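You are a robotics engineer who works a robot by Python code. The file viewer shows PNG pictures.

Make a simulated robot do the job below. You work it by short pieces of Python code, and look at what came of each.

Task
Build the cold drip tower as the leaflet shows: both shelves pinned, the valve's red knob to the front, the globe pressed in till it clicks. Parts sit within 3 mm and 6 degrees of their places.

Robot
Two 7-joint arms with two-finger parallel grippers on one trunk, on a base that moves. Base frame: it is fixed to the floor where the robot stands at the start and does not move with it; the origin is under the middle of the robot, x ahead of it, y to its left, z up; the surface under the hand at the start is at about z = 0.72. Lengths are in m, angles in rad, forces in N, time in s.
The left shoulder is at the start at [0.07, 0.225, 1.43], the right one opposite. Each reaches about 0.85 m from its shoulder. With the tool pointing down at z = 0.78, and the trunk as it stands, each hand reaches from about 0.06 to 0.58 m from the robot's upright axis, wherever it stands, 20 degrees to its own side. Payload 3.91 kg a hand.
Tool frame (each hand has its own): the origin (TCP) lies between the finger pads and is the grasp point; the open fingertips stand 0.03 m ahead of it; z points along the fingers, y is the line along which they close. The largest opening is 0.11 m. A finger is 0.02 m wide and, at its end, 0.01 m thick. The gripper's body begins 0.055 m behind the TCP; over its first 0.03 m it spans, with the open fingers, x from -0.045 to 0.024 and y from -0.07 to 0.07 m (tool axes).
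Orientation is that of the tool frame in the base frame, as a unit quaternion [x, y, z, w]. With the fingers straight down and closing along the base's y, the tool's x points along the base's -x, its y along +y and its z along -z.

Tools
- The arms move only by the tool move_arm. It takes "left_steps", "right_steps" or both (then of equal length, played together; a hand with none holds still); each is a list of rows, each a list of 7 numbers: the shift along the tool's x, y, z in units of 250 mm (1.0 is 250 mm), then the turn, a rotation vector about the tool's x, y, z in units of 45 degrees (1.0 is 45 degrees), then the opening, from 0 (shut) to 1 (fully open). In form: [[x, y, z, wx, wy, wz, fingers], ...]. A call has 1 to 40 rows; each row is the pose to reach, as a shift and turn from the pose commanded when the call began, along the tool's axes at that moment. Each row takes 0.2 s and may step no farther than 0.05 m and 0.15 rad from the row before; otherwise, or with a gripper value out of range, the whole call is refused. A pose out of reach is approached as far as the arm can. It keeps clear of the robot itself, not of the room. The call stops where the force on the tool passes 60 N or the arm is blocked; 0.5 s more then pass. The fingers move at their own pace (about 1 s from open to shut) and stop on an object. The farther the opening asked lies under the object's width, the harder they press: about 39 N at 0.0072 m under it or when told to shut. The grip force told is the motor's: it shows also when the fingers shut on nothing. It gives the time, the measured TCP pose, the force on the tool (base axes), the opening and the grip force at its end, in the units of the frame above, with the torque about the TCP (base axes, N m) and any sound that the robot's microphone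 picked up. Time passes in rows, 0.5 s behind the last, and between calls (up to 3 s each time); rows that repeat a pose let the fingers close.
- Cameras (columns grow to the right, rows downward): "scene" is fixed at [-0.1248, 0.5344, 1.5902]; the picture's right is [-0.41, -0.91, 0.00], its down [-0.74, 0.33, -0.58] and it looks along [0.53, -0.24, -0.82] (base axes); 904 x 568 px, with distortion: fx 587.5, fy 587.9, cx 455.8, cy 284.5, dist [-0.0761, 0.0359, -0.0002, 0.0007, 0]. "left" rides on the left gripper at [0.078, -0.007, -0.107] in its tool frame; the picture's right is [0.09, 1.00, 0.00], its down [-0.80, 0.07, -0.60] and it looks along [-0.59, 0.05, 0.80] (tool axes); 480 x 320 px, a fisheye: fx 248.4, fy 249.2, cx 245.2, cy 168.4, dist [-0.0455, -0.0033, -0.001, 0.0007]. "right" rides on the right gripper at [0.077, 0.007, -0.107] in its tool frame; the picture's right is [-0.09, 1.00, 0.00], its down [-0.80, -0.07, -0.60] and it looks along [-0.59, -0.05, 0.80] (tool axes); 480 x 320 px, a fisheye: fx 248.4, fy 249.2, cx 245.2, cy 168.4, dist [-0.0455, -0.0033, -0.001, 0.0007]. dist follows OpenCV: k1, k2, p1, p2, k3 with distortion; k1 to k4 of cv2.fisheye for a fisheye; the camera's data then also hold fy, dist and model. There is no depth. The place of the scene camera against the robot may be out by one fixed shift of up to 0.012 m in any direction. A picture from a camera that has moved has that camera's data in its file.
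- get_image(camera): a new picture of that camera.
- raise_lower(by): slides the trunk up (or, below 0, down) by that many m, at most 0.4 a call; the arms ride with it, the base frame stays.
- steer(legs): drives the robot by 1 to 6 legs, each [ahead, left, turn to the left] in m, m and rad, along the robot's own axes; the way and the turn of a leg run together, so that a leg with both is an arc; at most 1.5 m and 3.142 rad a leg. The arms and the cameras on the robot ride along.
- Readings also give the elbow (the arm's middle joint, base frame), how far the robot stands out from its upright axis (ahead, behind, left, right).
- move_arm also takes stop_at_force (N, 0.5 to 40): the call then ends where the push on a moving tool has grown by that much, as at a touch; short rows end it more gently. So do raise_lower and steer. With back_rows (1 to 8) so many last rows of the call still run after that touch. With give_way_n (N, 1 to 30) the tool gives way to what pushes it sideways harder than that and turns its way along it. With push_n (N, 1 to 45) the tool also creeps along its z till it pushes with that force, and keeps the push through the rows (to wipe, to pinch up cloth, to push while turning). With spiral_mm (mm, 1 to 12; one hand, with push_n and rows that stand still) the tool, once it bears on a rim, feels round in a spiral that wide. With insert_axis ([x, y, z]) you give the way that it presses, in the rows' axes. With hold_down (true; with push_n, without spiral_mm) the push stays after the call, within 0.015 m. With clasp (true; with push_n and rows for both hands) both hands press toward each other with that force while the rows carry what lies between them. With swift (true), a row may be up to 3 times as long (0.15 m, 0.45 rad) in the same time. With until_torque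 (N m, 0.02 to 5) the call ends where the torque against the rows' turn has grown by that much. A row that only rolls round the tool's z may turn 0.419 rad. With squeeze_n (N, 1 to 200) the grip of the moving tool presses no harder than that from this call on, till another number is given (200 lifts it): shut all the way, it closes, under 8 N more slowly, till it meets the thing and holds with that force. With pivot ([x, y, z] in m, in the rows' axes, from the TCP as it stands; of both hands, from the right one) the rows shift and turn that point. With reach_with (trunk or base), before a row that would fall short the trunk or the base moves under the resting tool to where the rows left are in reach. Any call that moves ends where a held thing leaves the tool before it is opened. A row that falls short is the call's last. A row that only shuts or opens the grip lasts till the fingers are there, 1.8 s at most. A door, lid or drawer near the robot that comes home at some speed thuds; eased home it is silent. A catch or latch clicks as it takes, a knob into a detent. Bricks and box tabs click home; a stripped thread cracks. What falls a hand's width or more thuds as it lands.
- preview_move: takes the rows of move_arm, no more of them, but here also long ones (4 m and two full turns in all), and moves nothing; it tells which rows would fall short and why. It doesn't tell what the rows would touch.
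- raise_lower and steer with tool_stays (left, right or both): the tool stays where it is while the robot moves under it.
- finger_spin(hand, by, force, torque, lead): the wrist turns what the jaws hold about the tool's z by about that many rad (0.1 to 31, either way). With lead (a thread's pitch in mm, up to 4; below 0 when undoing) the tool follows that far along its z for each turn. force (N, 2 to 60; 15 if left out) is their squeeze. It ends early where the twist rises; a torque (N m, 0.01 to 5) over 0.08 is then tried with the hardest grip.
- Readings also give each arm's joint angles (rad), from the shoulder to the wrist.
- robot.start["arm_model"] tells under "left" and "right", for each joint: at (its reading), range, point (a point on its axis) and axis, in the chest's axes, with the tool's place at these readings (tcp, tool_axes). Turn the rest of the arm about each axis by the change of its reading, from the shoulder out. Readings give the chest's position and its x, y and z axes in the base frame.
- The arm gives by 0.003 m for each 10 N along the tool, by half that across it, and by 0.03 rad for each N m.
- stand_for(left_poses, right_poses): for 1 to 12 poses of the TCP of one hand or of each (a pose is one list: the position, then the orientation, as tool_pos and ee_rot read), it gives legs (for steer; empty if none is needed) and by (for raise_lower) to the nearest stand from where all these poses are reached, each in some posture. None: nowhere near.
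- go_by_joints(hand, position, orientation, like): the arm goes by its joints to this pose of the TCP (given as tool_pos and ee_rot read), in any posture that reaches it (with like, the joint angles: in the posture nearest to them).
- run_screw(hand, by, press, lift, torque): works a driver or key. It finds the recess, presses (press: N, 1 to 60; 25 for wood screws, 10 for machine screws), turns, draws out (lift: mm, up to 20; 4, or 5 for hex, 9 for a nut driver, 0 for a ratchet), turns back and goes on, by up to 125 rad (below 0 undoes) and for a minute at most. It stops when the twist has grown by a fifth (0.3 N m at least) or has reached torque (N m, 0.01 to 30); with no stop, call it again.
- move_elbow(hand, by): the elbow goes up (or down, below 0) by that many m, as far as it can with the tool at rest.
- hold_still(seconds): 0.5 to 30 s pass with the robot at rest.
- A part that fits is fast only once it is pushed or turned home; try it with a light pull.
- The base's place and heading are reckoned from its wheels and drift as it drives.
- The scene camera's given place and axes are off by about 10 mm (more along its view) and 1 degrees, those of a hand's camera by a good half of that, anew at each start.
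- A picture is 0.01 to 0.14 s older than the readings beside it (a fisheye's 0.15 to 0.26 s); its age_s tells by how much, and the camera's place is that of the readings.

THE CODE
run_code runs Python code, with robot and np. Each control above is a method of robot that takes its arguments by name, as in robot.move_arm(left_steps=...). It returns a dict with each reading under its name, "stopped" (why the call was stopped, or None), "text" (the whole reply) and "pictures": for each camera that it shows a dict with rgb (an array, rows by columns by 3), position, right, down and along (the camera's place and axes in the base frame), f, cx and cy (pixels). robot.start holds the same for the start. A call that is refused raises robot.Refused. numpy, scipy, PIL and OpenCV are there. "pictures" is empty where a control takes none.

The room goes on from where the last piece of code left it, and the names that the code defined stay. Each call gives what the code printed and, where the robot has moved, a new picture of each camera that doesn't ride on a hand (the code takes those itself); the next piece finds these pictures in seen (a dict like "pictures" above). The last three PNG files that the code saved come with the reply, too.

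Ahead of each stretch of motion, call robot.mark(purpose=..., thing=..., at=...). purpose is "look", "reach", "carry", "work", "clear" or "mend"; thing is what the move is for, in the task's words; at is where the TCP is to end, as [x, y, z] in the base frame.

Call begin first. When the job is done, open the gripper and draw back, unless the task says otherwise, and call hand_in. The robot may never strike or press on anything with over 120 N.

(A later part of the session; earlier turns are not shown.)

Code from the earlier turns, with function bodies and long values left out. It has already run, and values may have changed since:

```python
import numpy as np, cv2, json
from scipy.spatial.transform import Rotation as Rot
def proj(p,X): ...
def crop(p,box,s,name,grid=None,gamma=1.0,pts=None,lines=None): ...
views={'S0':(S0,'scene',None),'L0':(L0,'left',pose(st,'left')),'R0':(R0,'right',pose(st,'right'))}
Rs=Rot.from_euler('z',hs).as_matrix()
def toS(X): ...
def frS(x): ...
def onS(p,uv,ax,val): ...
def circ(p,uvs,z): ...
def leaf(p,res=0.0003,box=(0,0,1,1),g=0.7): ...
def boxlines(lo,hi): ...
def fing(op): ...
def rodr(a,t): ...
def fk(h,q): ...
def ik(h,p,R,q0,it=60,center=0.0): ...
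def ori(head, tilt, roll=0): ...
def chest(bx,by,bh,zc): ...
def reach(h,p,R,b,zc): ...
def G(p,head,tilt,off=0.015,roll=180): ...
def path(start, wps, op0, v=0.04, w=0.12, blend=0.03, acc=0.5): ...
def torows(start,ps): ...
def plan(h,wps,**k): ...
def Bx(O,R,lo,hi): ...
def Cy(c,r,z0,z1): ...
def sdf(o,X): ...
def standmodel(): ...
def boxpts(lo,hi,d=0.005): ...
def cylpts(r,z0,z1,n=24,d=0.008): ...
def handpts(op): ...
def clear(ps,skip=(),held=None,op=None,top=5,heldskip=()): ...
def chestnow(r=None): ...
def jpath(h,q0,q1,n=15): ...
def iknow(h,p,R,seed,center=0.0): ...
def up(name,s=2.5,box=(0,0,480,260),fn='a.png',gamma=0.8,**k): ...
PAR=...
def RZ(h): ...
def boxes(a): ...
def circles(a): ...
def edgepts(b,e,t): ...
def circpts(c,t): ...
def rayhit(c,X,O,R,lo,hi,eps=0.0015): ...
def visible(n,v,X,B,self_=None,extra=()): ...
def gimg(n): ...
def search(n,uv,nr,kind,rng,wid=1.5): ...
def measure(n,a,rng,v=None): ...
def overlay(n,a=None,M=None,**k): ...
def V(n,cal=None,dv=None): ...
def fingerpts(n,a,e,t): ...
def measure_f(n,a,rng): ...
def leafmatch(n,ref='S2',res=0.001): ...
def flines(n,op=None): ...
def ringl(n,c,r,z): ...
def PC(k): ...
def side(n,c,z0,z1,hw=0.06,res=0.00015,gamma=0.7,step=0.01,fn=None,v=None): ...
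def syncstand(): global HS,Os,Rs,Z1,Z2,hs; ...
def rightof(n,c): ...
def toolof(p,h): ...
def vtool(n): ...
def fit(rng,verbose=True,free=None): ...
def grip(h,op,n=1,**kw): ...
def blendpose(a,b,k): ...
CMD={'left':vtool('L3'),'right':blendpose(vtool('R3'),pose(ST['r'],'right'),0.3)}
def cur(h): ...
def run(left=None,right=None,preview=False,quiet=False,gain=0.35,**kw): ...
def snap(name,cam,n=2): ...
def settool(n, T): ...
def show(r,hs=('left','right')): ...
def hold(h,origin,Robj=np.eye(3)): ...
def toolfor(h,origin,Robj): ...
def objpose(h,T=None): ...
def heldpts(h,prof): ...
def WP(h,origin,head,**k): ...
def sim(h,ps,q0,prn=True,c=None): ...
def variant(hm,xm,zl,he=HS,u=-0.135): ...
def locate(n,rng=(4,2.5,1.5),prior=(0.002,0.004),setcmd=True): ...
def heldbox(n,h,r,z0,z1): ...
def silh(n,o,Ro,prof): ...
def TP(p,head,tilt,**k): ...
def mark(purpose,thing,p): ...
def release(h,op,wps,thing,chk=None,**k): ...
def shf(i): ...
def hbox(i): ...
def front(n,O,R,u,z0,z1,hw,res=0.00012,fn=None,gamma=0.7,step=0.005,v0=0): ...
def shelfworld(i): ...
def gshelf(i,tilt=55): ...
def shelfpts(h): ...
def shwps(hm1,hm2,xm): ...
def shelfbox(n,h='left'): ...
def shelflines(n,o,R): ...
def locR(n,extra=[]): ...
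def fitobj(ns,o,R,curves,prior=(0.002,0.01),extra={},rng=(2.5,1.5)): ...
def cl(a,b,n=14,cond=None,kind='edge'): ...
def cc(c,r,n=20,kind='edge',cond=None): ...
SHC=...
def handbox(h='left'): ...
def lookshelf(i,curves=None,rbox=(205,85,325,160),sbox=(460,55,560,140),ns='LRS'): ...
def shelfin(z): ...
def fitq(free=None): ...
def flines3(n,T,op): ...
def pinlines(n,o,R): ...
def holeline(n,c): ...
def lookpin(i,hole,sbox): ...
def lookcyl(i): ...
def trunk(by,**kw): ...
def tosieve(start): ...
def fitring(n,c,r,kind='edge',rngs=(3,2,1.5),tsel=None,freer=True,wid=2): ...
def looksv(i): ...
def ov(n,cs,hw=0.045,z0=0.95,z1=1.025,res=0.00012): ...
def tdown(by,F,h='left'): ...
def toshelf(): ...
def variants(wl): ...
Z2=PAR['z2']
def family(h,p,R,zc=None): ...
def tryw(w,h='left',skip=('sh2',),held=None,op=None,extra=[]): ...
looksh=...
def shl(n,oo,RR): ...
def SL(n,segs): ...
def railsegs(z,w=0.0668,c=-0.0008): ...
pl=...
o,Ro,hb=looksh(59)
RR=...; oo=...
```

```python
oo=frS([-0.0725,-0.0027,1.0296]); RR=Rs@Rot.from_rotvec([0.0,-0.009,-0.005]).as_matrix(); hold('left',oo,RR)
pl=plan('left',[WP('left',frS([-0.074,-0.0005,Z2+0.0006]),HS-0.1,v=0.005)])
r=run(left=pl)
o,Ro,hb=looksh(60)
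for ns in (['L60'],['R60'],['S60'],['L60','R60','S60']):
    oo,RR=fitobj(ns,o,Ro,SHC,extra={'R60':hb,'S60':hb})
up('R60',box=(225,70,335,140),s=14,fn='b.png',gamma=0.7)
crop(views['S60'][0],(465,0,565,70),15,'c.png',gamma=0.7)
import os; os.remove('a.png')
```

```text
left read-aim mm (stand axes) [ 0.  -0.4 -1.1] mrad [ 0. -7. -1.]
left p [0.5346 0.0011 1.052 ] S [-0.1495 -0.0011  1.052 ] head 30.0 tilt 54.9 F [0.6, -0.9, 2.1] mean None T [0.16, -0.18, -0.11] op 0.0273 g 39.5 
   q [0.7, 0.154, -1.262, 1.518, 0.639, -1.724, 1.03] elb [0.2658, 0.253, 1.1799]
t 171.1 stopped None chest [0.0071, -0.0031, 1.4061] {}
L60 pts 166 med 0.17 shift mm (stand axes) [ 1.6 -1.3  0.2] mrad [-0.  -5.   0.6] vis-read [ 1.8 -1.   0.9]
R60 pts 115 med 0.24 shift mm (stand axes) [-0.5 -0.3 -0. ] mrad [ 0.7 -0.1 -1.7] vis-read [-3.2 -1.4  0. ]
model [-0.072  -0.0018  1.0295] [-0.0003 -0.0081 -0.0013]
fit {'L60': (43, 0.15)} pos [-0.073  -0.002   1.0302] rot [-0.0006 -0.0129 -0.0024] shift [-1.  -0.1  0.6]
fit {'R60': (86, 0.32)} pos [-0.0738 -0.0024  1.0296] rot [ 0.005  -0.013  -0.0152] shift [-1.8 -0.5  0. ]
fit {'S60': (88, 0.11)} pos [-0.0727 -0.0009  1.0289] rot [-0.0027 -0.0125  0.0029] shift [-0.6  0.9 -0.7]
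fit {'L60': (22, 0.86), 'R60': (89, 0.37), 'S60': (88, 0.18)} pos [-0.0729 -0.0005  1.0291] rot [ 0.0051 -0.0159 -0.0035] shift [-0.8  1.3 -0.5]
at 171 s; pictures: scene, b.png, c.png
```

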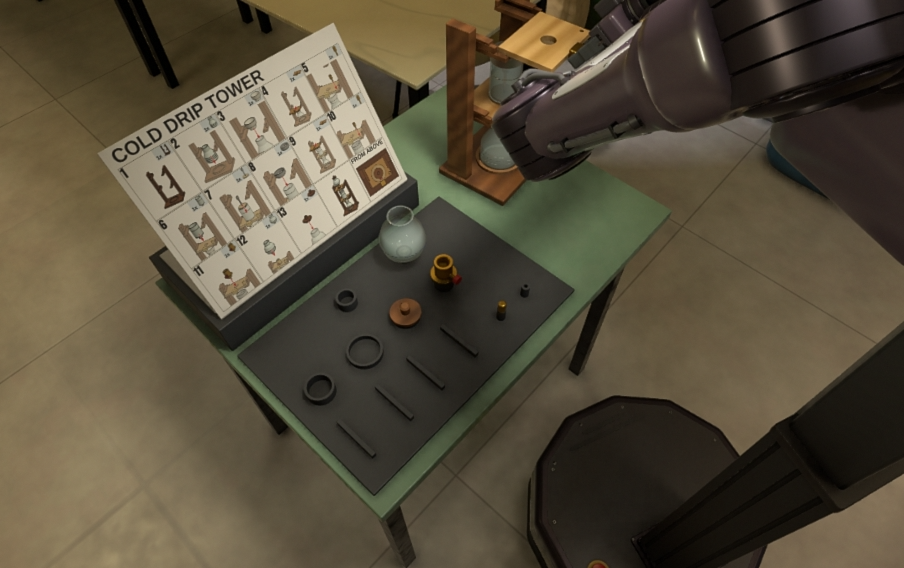

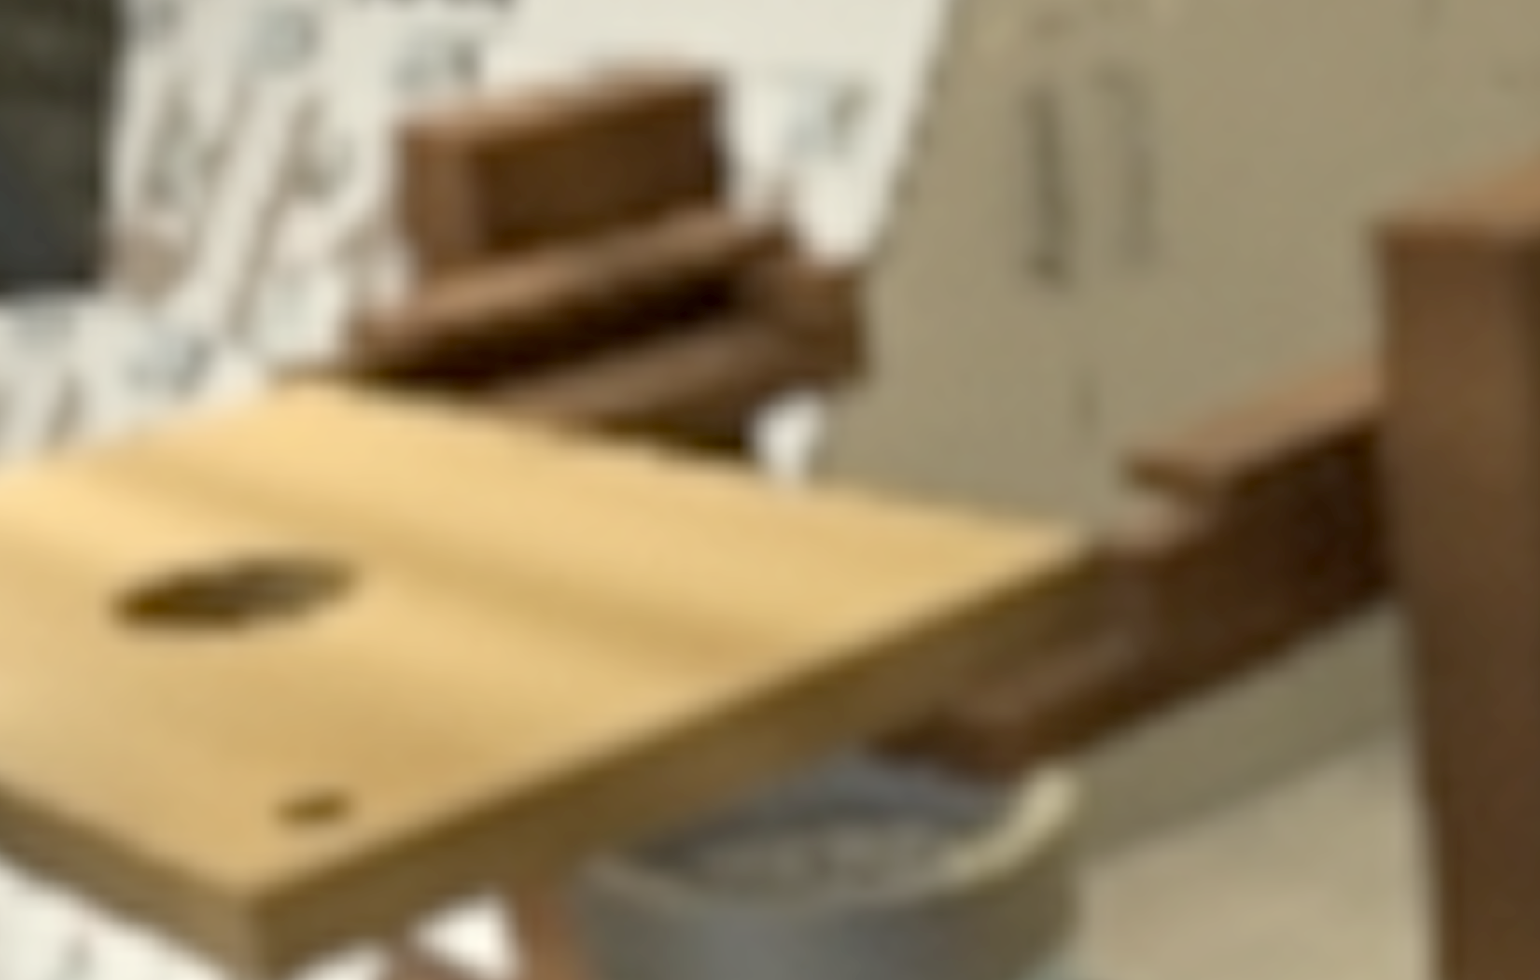

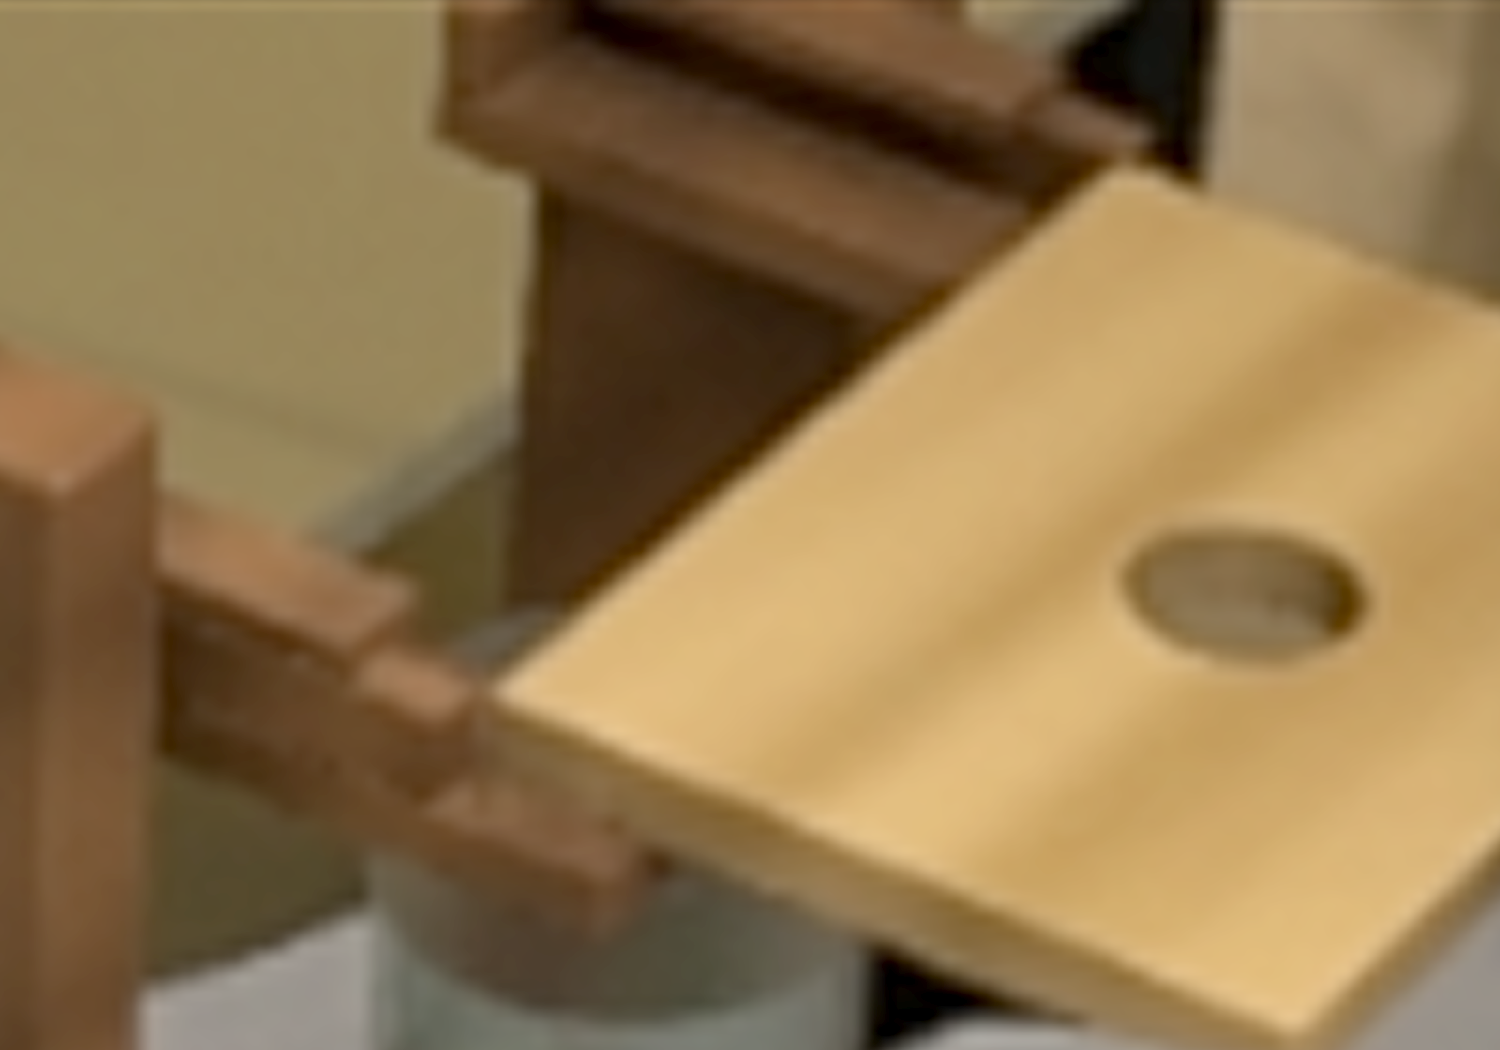

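```python
oo=frS([-0.0728,-0.002,1.0296]); RR=Rs@Rot.from_rotvec([0.0,-0.0125,-0.002]).as_matrix(); hold('left',oo,RR)
p,R=cur('left'); CMD['left']=(p+Rs@[0,0.0002,-0.0005],Rot.from_rotvec(Rs@[-0.0015,0.007,0.003]).as_matrix()@R)
pl=plan('left',[WP('left',frS([-0.0728,-0.0004,1.0303]),HS,v=0.004,b=0.0),WP('left',frS([-0.0665,-0.0004,1.0303]),HS,v=0.004)]); print(len(pl))
r=run(left=pl,stop_at_force=6)
o,Ro,hb=looksh(61)
for ns in (['L61'],['R61'],['S61']):
    oo,RR=fitobj(ns,o,Ro,SHC,extra={'R61':hb,'S61':hb})
up('R61',box=(225,70,335,140),s=14,fn='b.png',gamma=0.7)
crop(views['S61'][0],(465,0,565,70),15,'c.png',gamma=0.7); os.remove('a.png')
```

```text
3
left read-aim mm (stand axes) [-4.8  0.8  0.6] mrad [1. 8. 4.]
left p [0.5371 0.004  1.0551] S [-0.1459  0.0002  1.0551] head 30.4 tilt 56.0 F [-4.8, -2.7, -0.5] mean None T [-0.07, 0.06, 0.22] op 0.0272 g 39.4 
   q [0.688, 0.152, -1.223, 1.518, 0.632, -1.73, 1.007] elb [0.2671, 0.2507, 1.1791]
t 172.0 stopped None chest [0.006, -0.0034, 1.4063] {}
L61 pts 173 med 0.19 shift mm (stand axes) [-3.6  0.8 -0.2] mrad [0.9 2.5 0.8] vis-read [-0.7  0.5 -0.6]
R61 pts 113 med 0.23 shift mm (stand axes) [-0.9  0.   0.1] mrad [ 0.4 -0.6 -0.2] vis-read [-1.2 -1.2 -0.4]
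model [-0.0721  0.0012  1.0298] [0.0015 0.0059 0.0026]
fit {'L61': (46, 0.2)} pos [-0.0724  0.0014  1.0307] rot [0.0027 0.0001 0.0047] shift [-0.3  0.2  0.9]
fit {'R61': (87, 0.27)} pos [-0.0735  0.0006  1.0305] rot [ 0.0084  0.0024 -0.0074] shift [-1.4 -0.6  0.7]
fit {'S61': (88, 0.09)} pos [-0.0709  0.0019  1.0302] rot [-0.0017  0.0062  0.0083] shift [1.2 0.7 0.4]
at 172 s; pictures: scene, b.png, c.png
```

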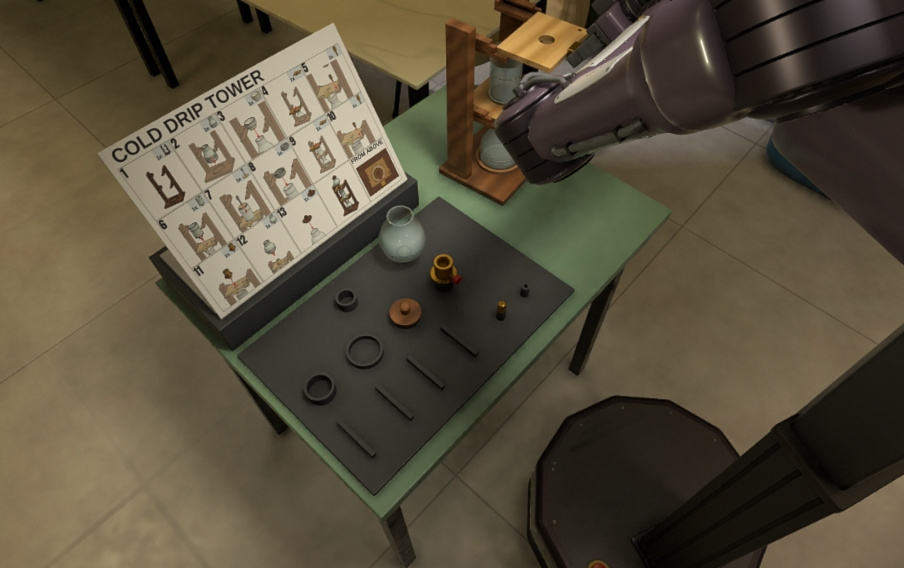

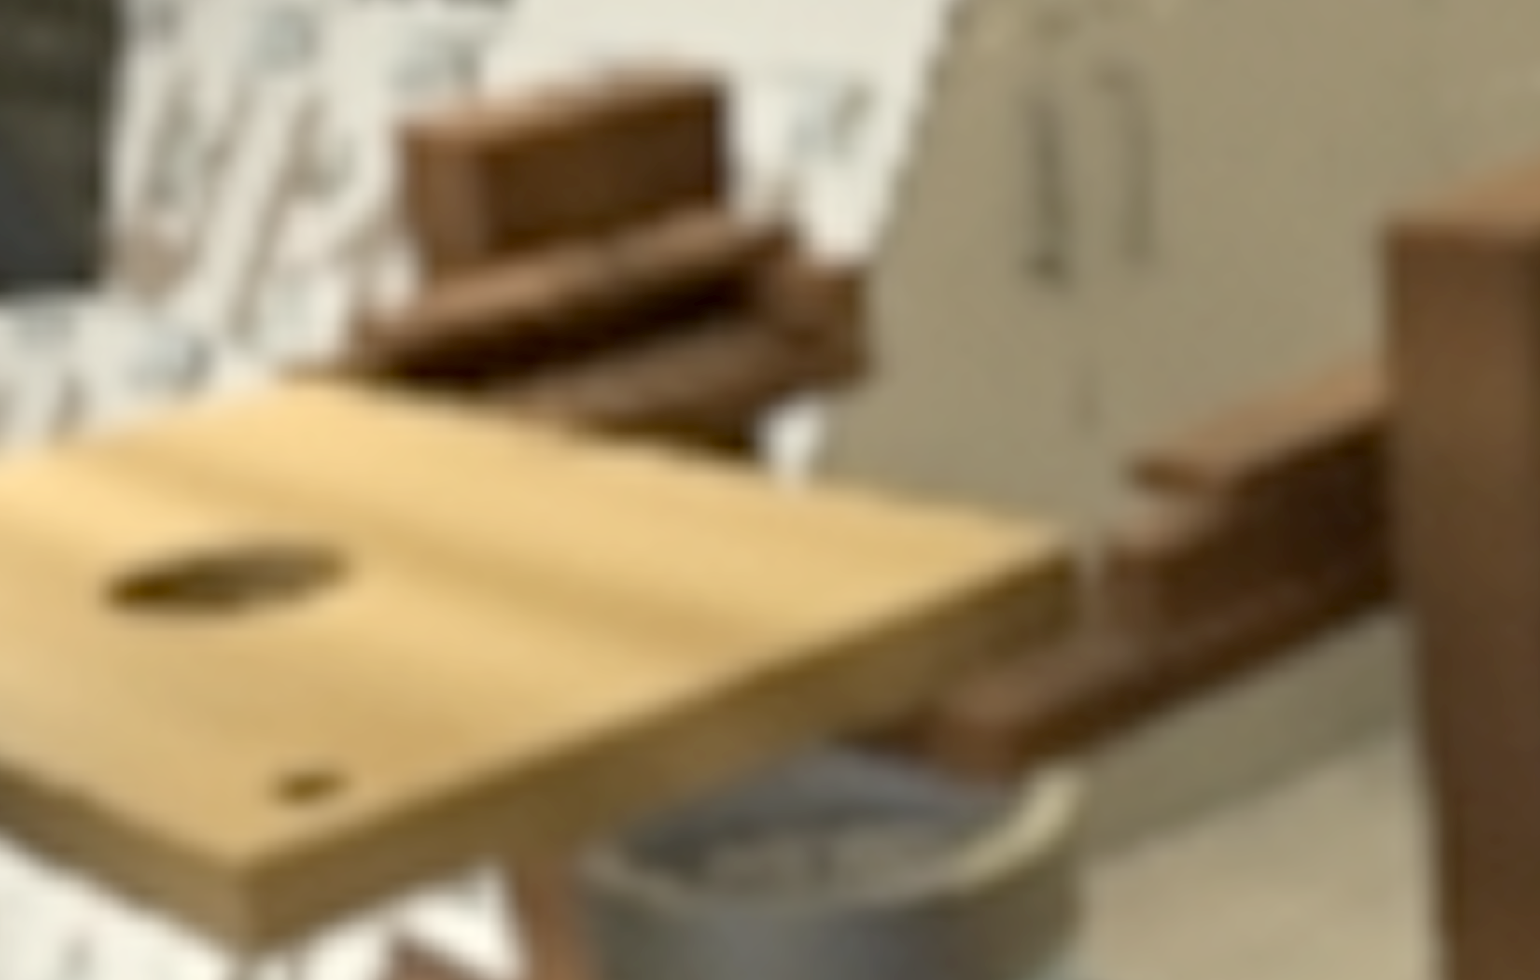

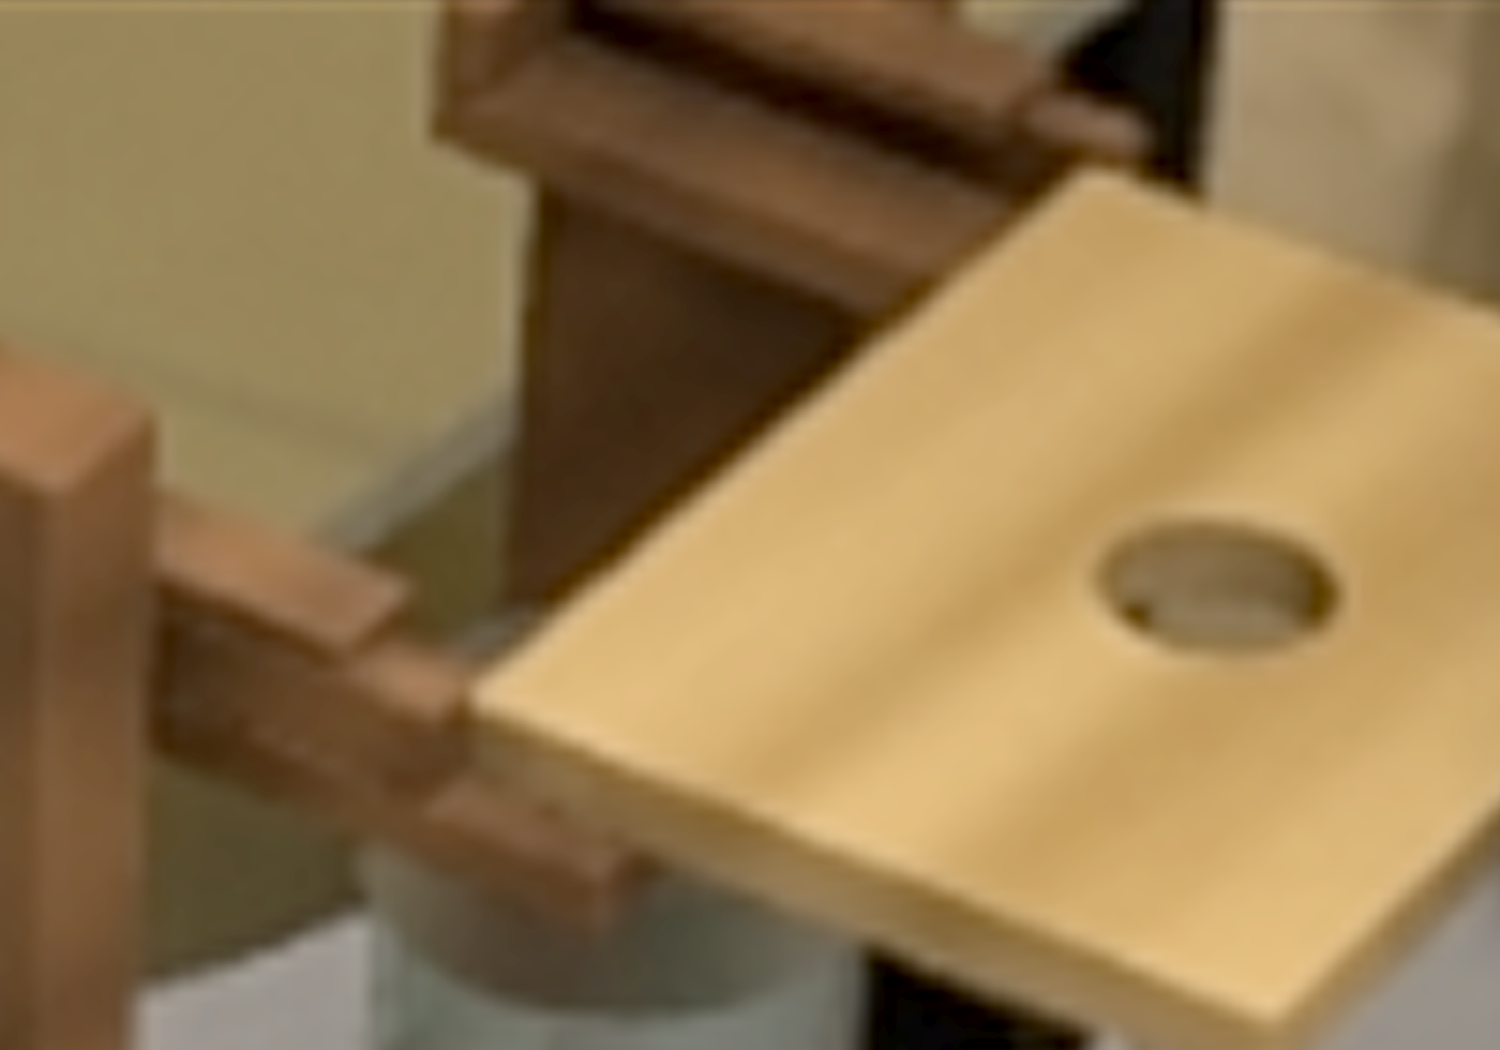

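```python
oo=frS([-0.0724,0.0014,1.0305]); RR=Rs@Rot.from_rotvec([0.001,0.002,0.005]).as_matrix(); hold('left',oo,RR)
p,R=cur('left'); CMD['left']=(p+Rs@[0.0045,0.0,0.0],Rot.from_rotvec(Rs@[0.0,-0.004,-0.006]).as_matrix()@R)
def SW(u,vlead,yaw,z=1.0302,**k): return WP('left',frS([u,vlead-0.055*yaw,z]),HS+np.degrees(yaw),**k)
pl=plan('left',[SW(-0.074,0.0008,0.035,v=0.005,b=0.0),SW(-0.074,-0.0015,0.035,v=0.004)]); print(len(pl))
r=run(left=pl)
o,Ro,hb=looksh(62)
for ns in (['L62'],['R62'],['S62']):
    oo,RR=fitobj(ns,o,Ro,SHC,extra={'R62':hb,'S62':hb})
up('R62',box=(225,70,335,140),s=14,fn='b.png',gamma=0.7)
crop(views['S62'][0],(465,0,565,70),15,'c.png',gamma=0.7); os.remove('a.png')
```

```text
3
left read-aim mm (stand axes) [-0.6 -0.4 -0.4] mrad [1. 1. 8.]
left p [ 0.538  -0.0034  1.0536] S [-0.1487 -0.0067  1.0536] head 32.6 tilt 55.8 F [-0.1, -0.3, 0.5] mean None T [-0.07, 0.0, 0.0] op 0.0272 g 39.2 
   q [0.71, 0.122, -1.25, 1.48, 0.642, -1.751, 1.045] elb [0.2672, 0.2418, 1.1859]
t 173.0 stopped None chest [0.0054, -0.0016, 1.4064] {}
L62 pts 164 med 0.2 shift mm (stand axes) [-0.2  0.9  0.3] mrad [-0.9  1.5  4.3] vis-read [0.3 1.3 0.6]
R62 pts 109 med 0.21 shift mm (stand axes) [-0.2 -0.1 -0.4] mrad [ 0.3 -0.  -1.3] vis-read [-3.  -1.6  0.8]
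model [-0.0744 -0.0019  1.0303] [-0.0008  0.0017  0.0431]
fit {'L62': (46, 0.15)} pos [-0.0742 -0.0018  1.0305] rot [-0.0003 -0.0025  0.0435] shift [0.1 0.  0.3]
fit {'R62': (90, 0.32)} pos [-0.0751 -0.0029  1.0304] rot [0.0066 0.0013 0.0336] shift [-0.7 -1.1  0.2]
fit {'S62': (92, 0.11)} pos [-0.0738 -0.0012  1.0301] rot [-0.0015  0.0017  0.0471] shift [ 0.5  0.6 -0.1]
at 173 s; pictures: scene, b.png, c.png
```

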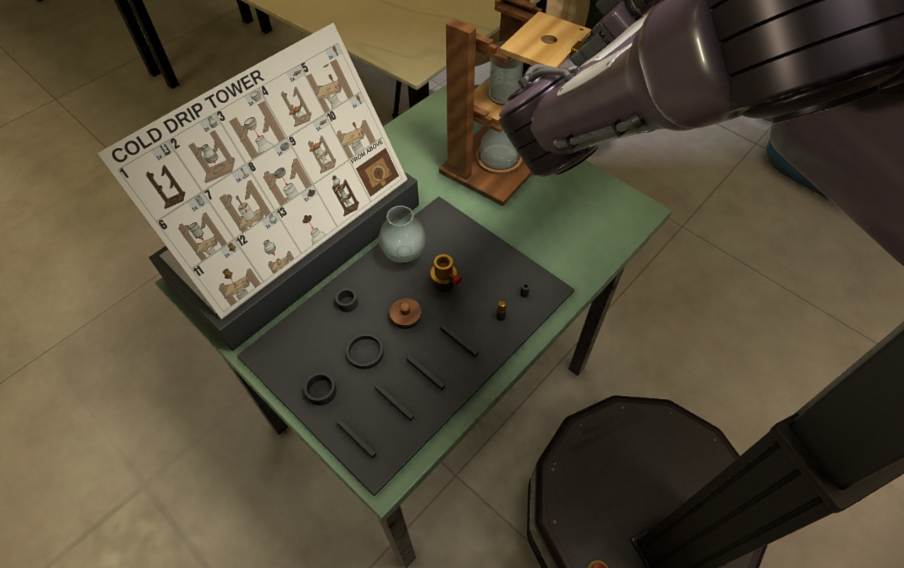

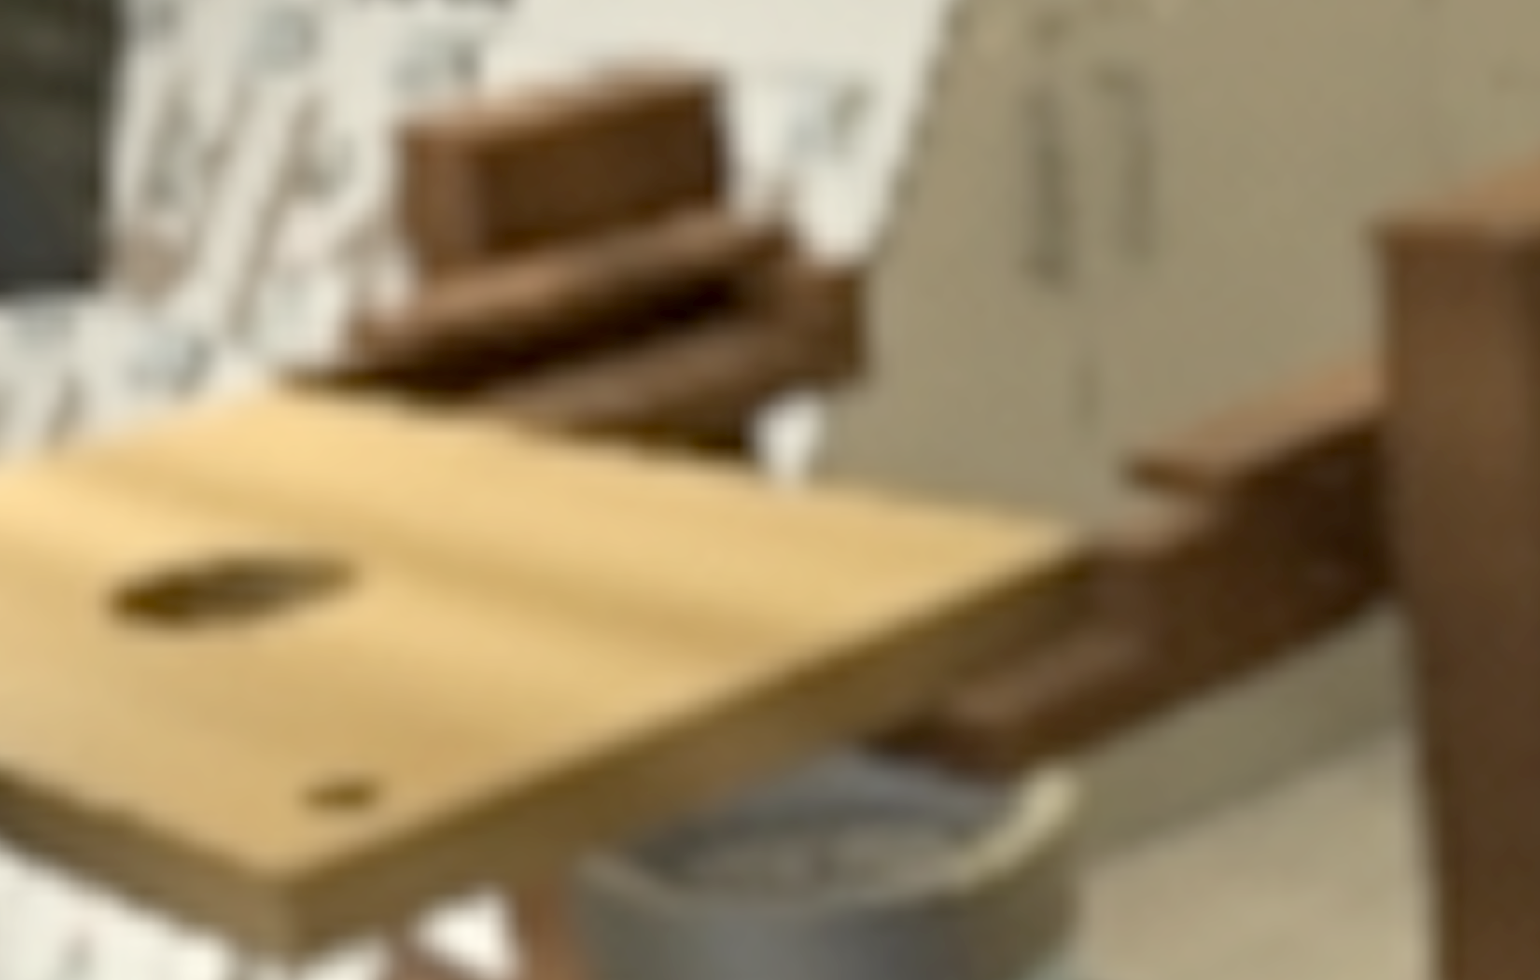

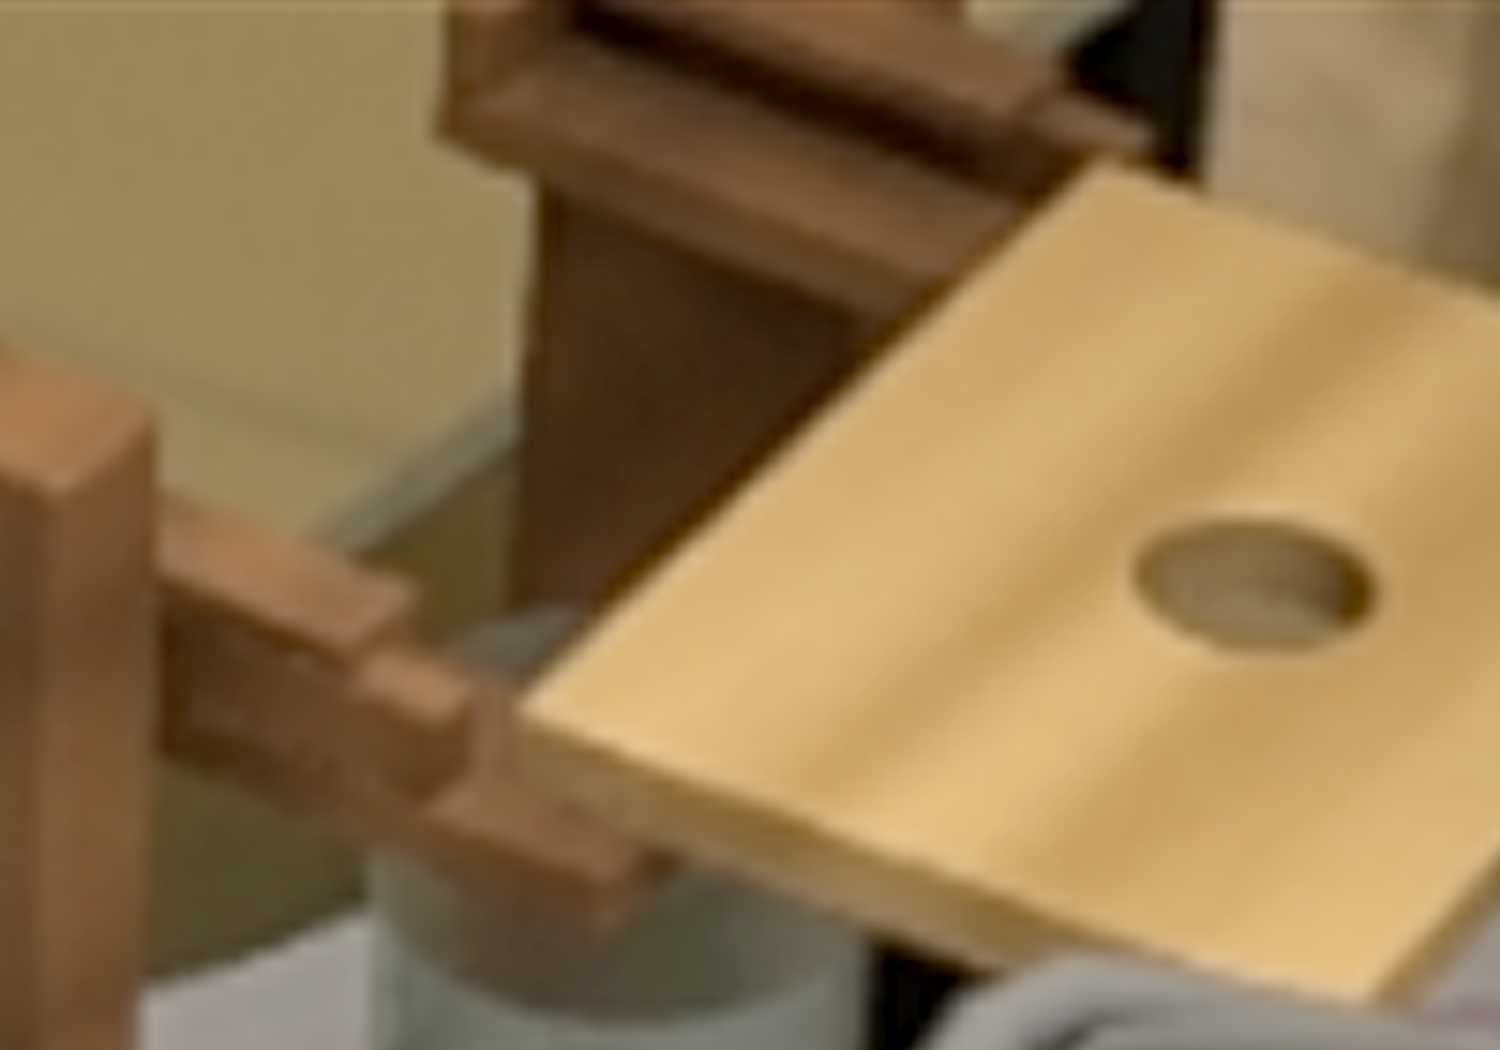

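```python
oo=frS([-0.0742,-0.0018,1.0304]); RR=Rs@Rot.from_rotvec([0.0,0.0,0.0435]).as_matrix(); hold('left',oo,RR)
pl=plan('left',[SW(-0.0738,-0.0018,0.04,v=0.003,b=0.0),SW(-0.0675,-0.0018,0.018,v=0.004)]); print(len(pl))
r=run(left=pl,stop_at_force=3.5)
o,Ro,hb=looksh(63)
for ns in (['L63'],['R63'],['S63']):
    oo,RR=fitobj(ns,o,Ro,SHC,extra={'R63':hb,'S63':hb})
up('R63',box=(225,70,335,140),s=14,fn='b.png',gamma=0.7)
crop(views['S63'][0],(465,0,565,70),15,'c.png',gamma=0.7); os.remove('a.png')
```

```text
3
left read-aim mm (stand axes) [-6.1 -3.1 -0.3] mrad [ 3. -2. 29.]
left p [ 0.5391 -0.0038  1.0537] S [-0.1479 -0.0076  1.0537] head 32.9 tilt 55.8 F [-0.2, 0.6, -0.6] mean None T [-0.05, -0.06, 0.09] op 0.0272 g 39.1 
   q [0.71, 0.117, -1.248, 1.473, 0.642, -1.749, 1.045] elb [0.2727, 0.2413, 1.1845]
t 173.9 stopped stopped in row 2 (left hand): the force on the tool changed by as much as was asked; the commanded pose now lies on the row's line, as far along as the tool got chest [0.0055, -0.0016, 1.4064] {'stopped in row 2 (left hand)': "the force on the tool changed by as much as was asked; the commanded pose now lies on the row's line, as far along as the tool got"}
L63 pts 166 med 0.2 shift mm (stand axes) [-0.3  0.  -0.2] mrad [-1.8  0.   2.4] vis-read [-0.3 -0.  -0. ]
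R63 pts 114 med 0.23 shift mm (stand axes) [-0.3  0.  -0.4] mrad [ 0.3 -0.4 -0.9] vis-read [-3.  -1.5  0.6]
model [-0.074  -0.0036  1.03  ] [ 0.0009 -0.0017  0.0489]
fit {'L63': (46, 0.15)} pos [-0.0739 -0.0036  1.0301] rot [ 0.0001 -0.0051  0.0499] shift [0.1 0.  0.1]
fit {'R63': (88, 0.29)} pos [-0.0748 -0.0042  1.0301] rot [ 0.0084 -0.0031  0.0388] shift [-0.8 -0.6  0.2]
fit {'S63': (90, 0.11)} pos [-0.0732 -0.003   1.0299] rot [-0.0011  0.0009  0.0512] shift [ 0.8  0.7 -0.1]
at 174 s; pictures: scene, b.png, c.png
```

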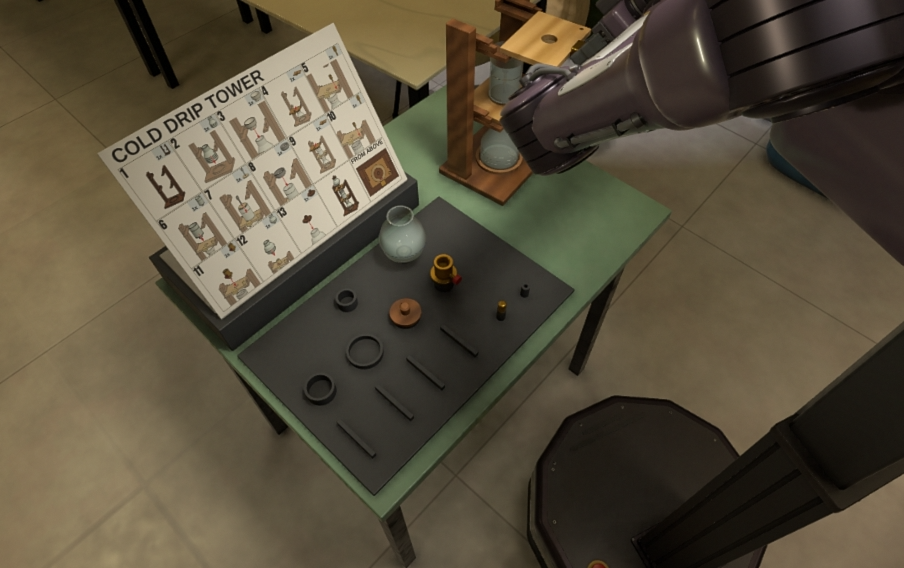

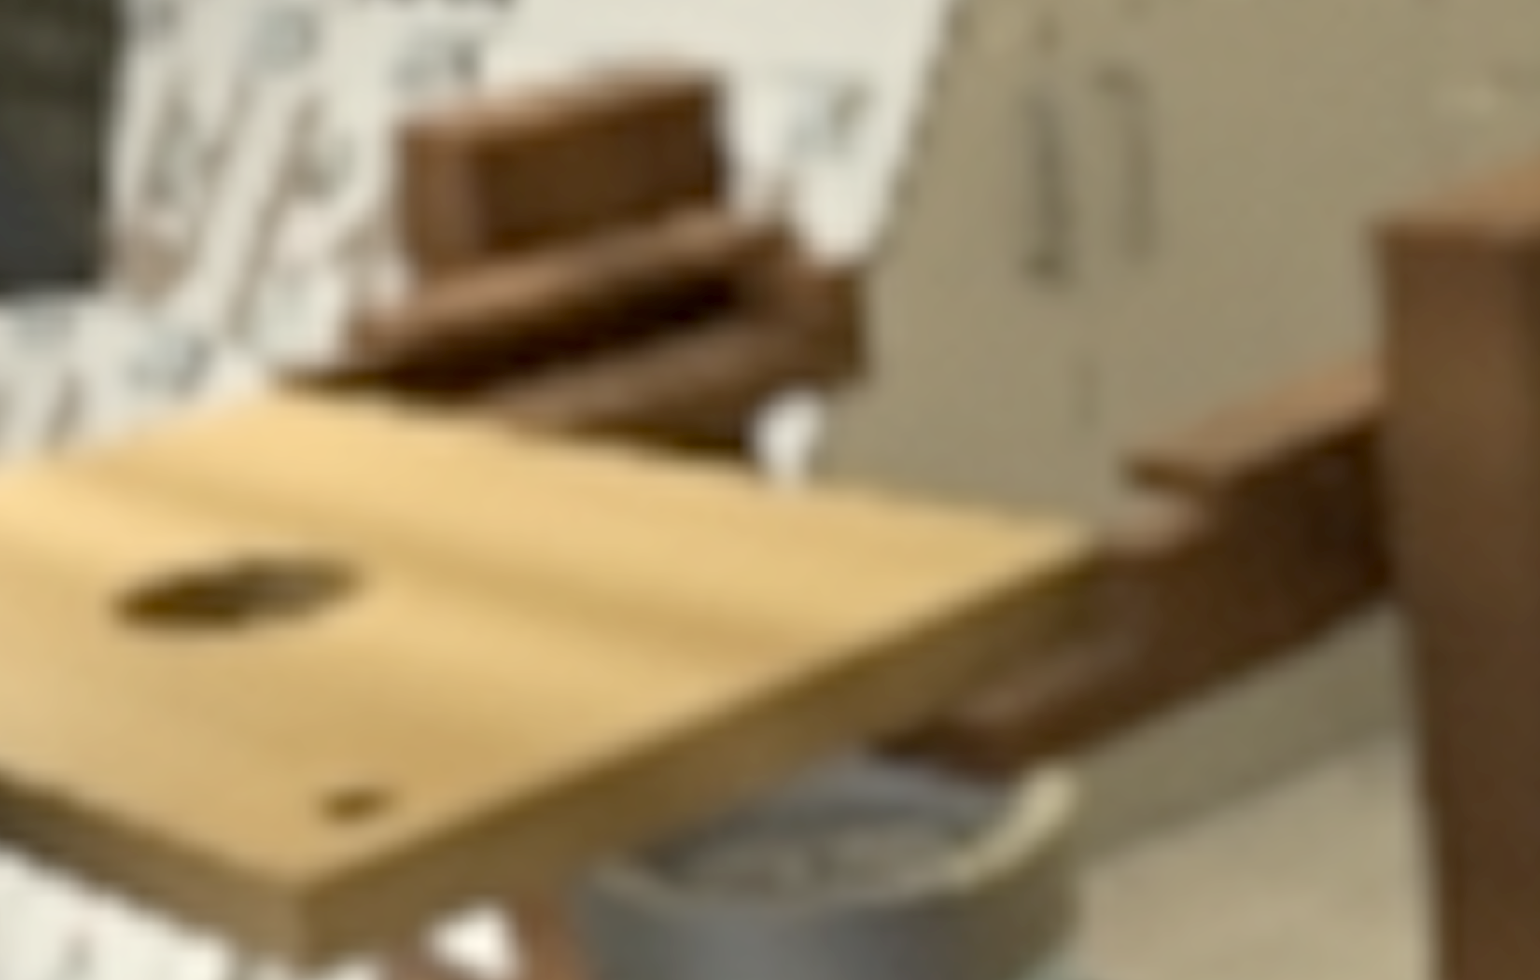

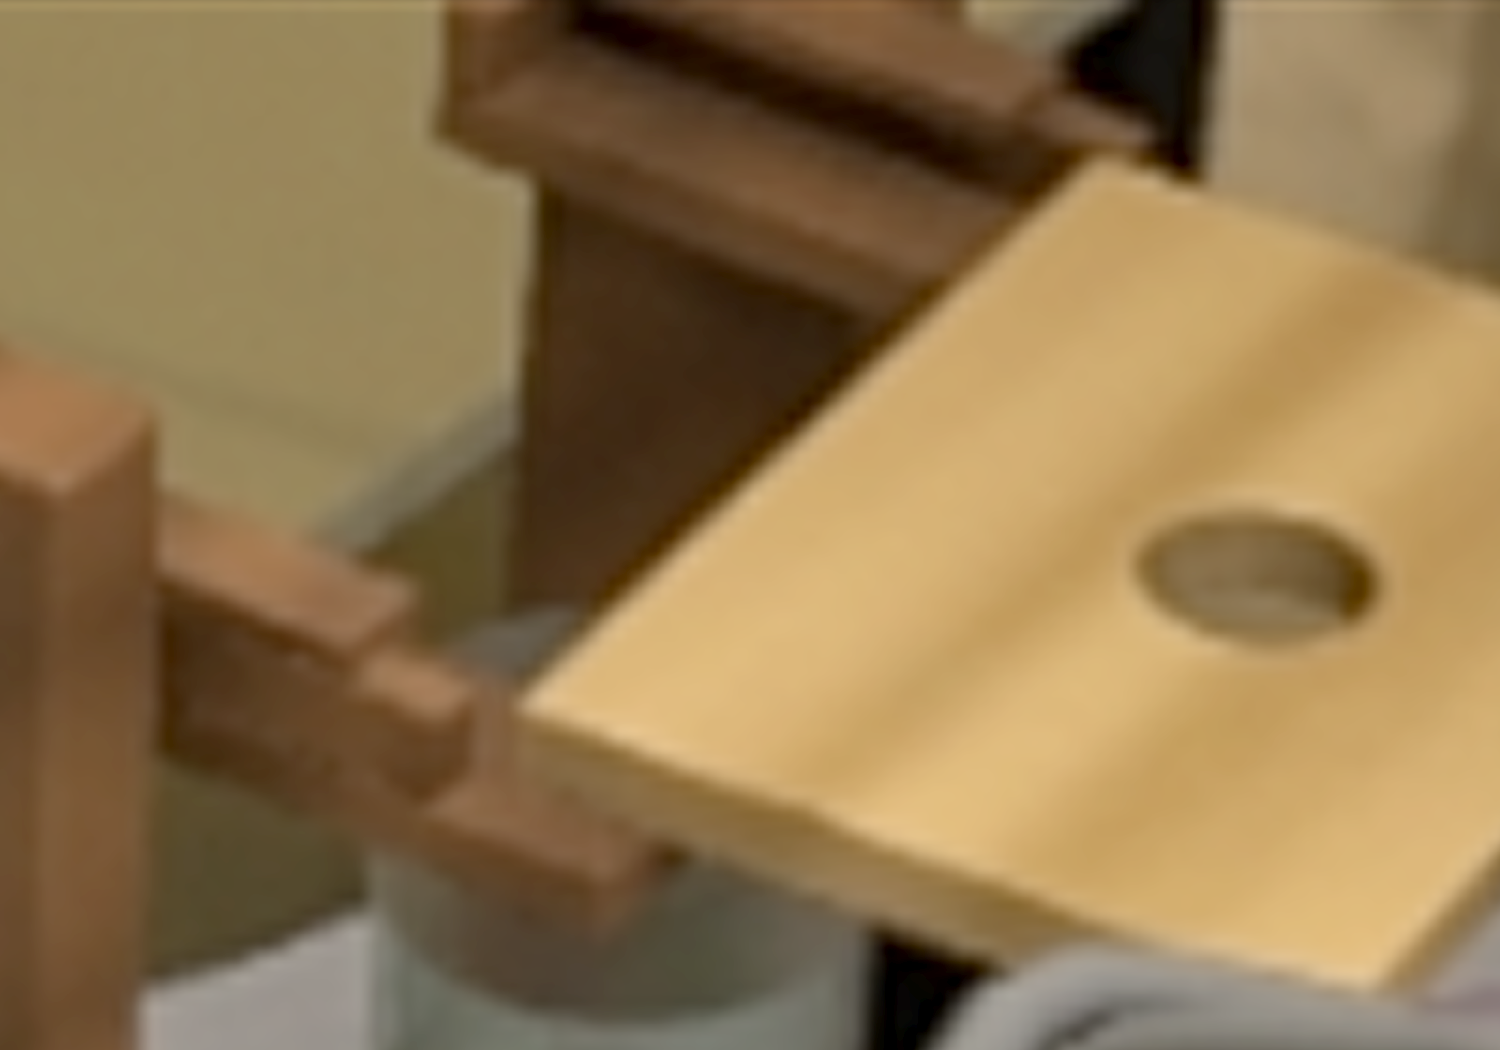

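```python
oo=frS([-0.0739,-0.0036,1.0301]); RR=Rs@Rot.from_rotvec([0.0,-0.002,0.049]).as_matrix(); hold('left',oo,RR)
pl=plan('left',[SW(-0.0705,-0.0008,0.02,v=0.003,b=0.0),SW(-0.067,-0.0005,0.008,v=0.003)]); print(len(pl))
r=run(left=pl,stop_at_force=4.5)
o,Ro,hb=looksh(64)
for ns in (['L64'],['R64'],['S64']):
    oo,RR=fitobj(ns,o,Ro,SHC,extra={'R64':hb,'S64':hb})
up('R64',box=(225,70,335,140),s=14,fn='b.png',gamma=0.7)
crop(views['S64'][0],(465,0,565,70),15,'c.png',gamma=0.7); os.remove('a.png')
```

```text
4
left read-aim mm (stand axes) [-1.1 -0.4  0.2] mrad [ 3. -4. -2.]
left p [0.5412 0.0035 1.0541] S [-0.1425 -0.0022  1.0541] head 30.7 tilt 55.7 F [-1.9, 1.0, 0.9] mean None T [-0.03, -0.14, 0.21] op 0.0272 g 38.7 
   q [0.689, 0.141, -1.218, 1.499, 0.627, -1.717, 1.004] elb [0.267, 0.2496, 1.1794]
t 175.2 stopped None chest [0.0055, -0.0013, 1.4044] {}
L64 pts 168 med 0.2 shift mm (stand axes) [-0.4  0.4  0. ] mrad [ 1.4  0.5 -3.5] vis-read [ 0.4  0.5 -0.1]
R64 pts 108 med 0.23 shift mm (stand axes) [-1.1  0.2  0.5] mrad [-0.1 -0.2 -0.6] vis-read [-3.5 -1.4  1.3]
model [-0.0677 -0.0011  1.0303] [ 0.0025 -0.0007  0.0034]
fit {'L64': (49, 0.18)} pos [-0.0685 -0.0009  1.0306] rot [ 0.003  -0.0026  0.0042] shift [-0.7  0.2  0.3]
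fit {'R64': (87, 0.28)} pos [-0.0684 -0.0019  1.0306] rot [ 0.0124  0.0009 -0.0088] shift [-0.7 -0.8  0.2]
fit {'S64': (88, 0.09)} pos [-0.0667  0.      1.0302] rot [-0.0011  0.0004  0.0086] shift [ 1.   1.2 -0.2]
at 175 s; pictures: scene, b.png, c.png
```

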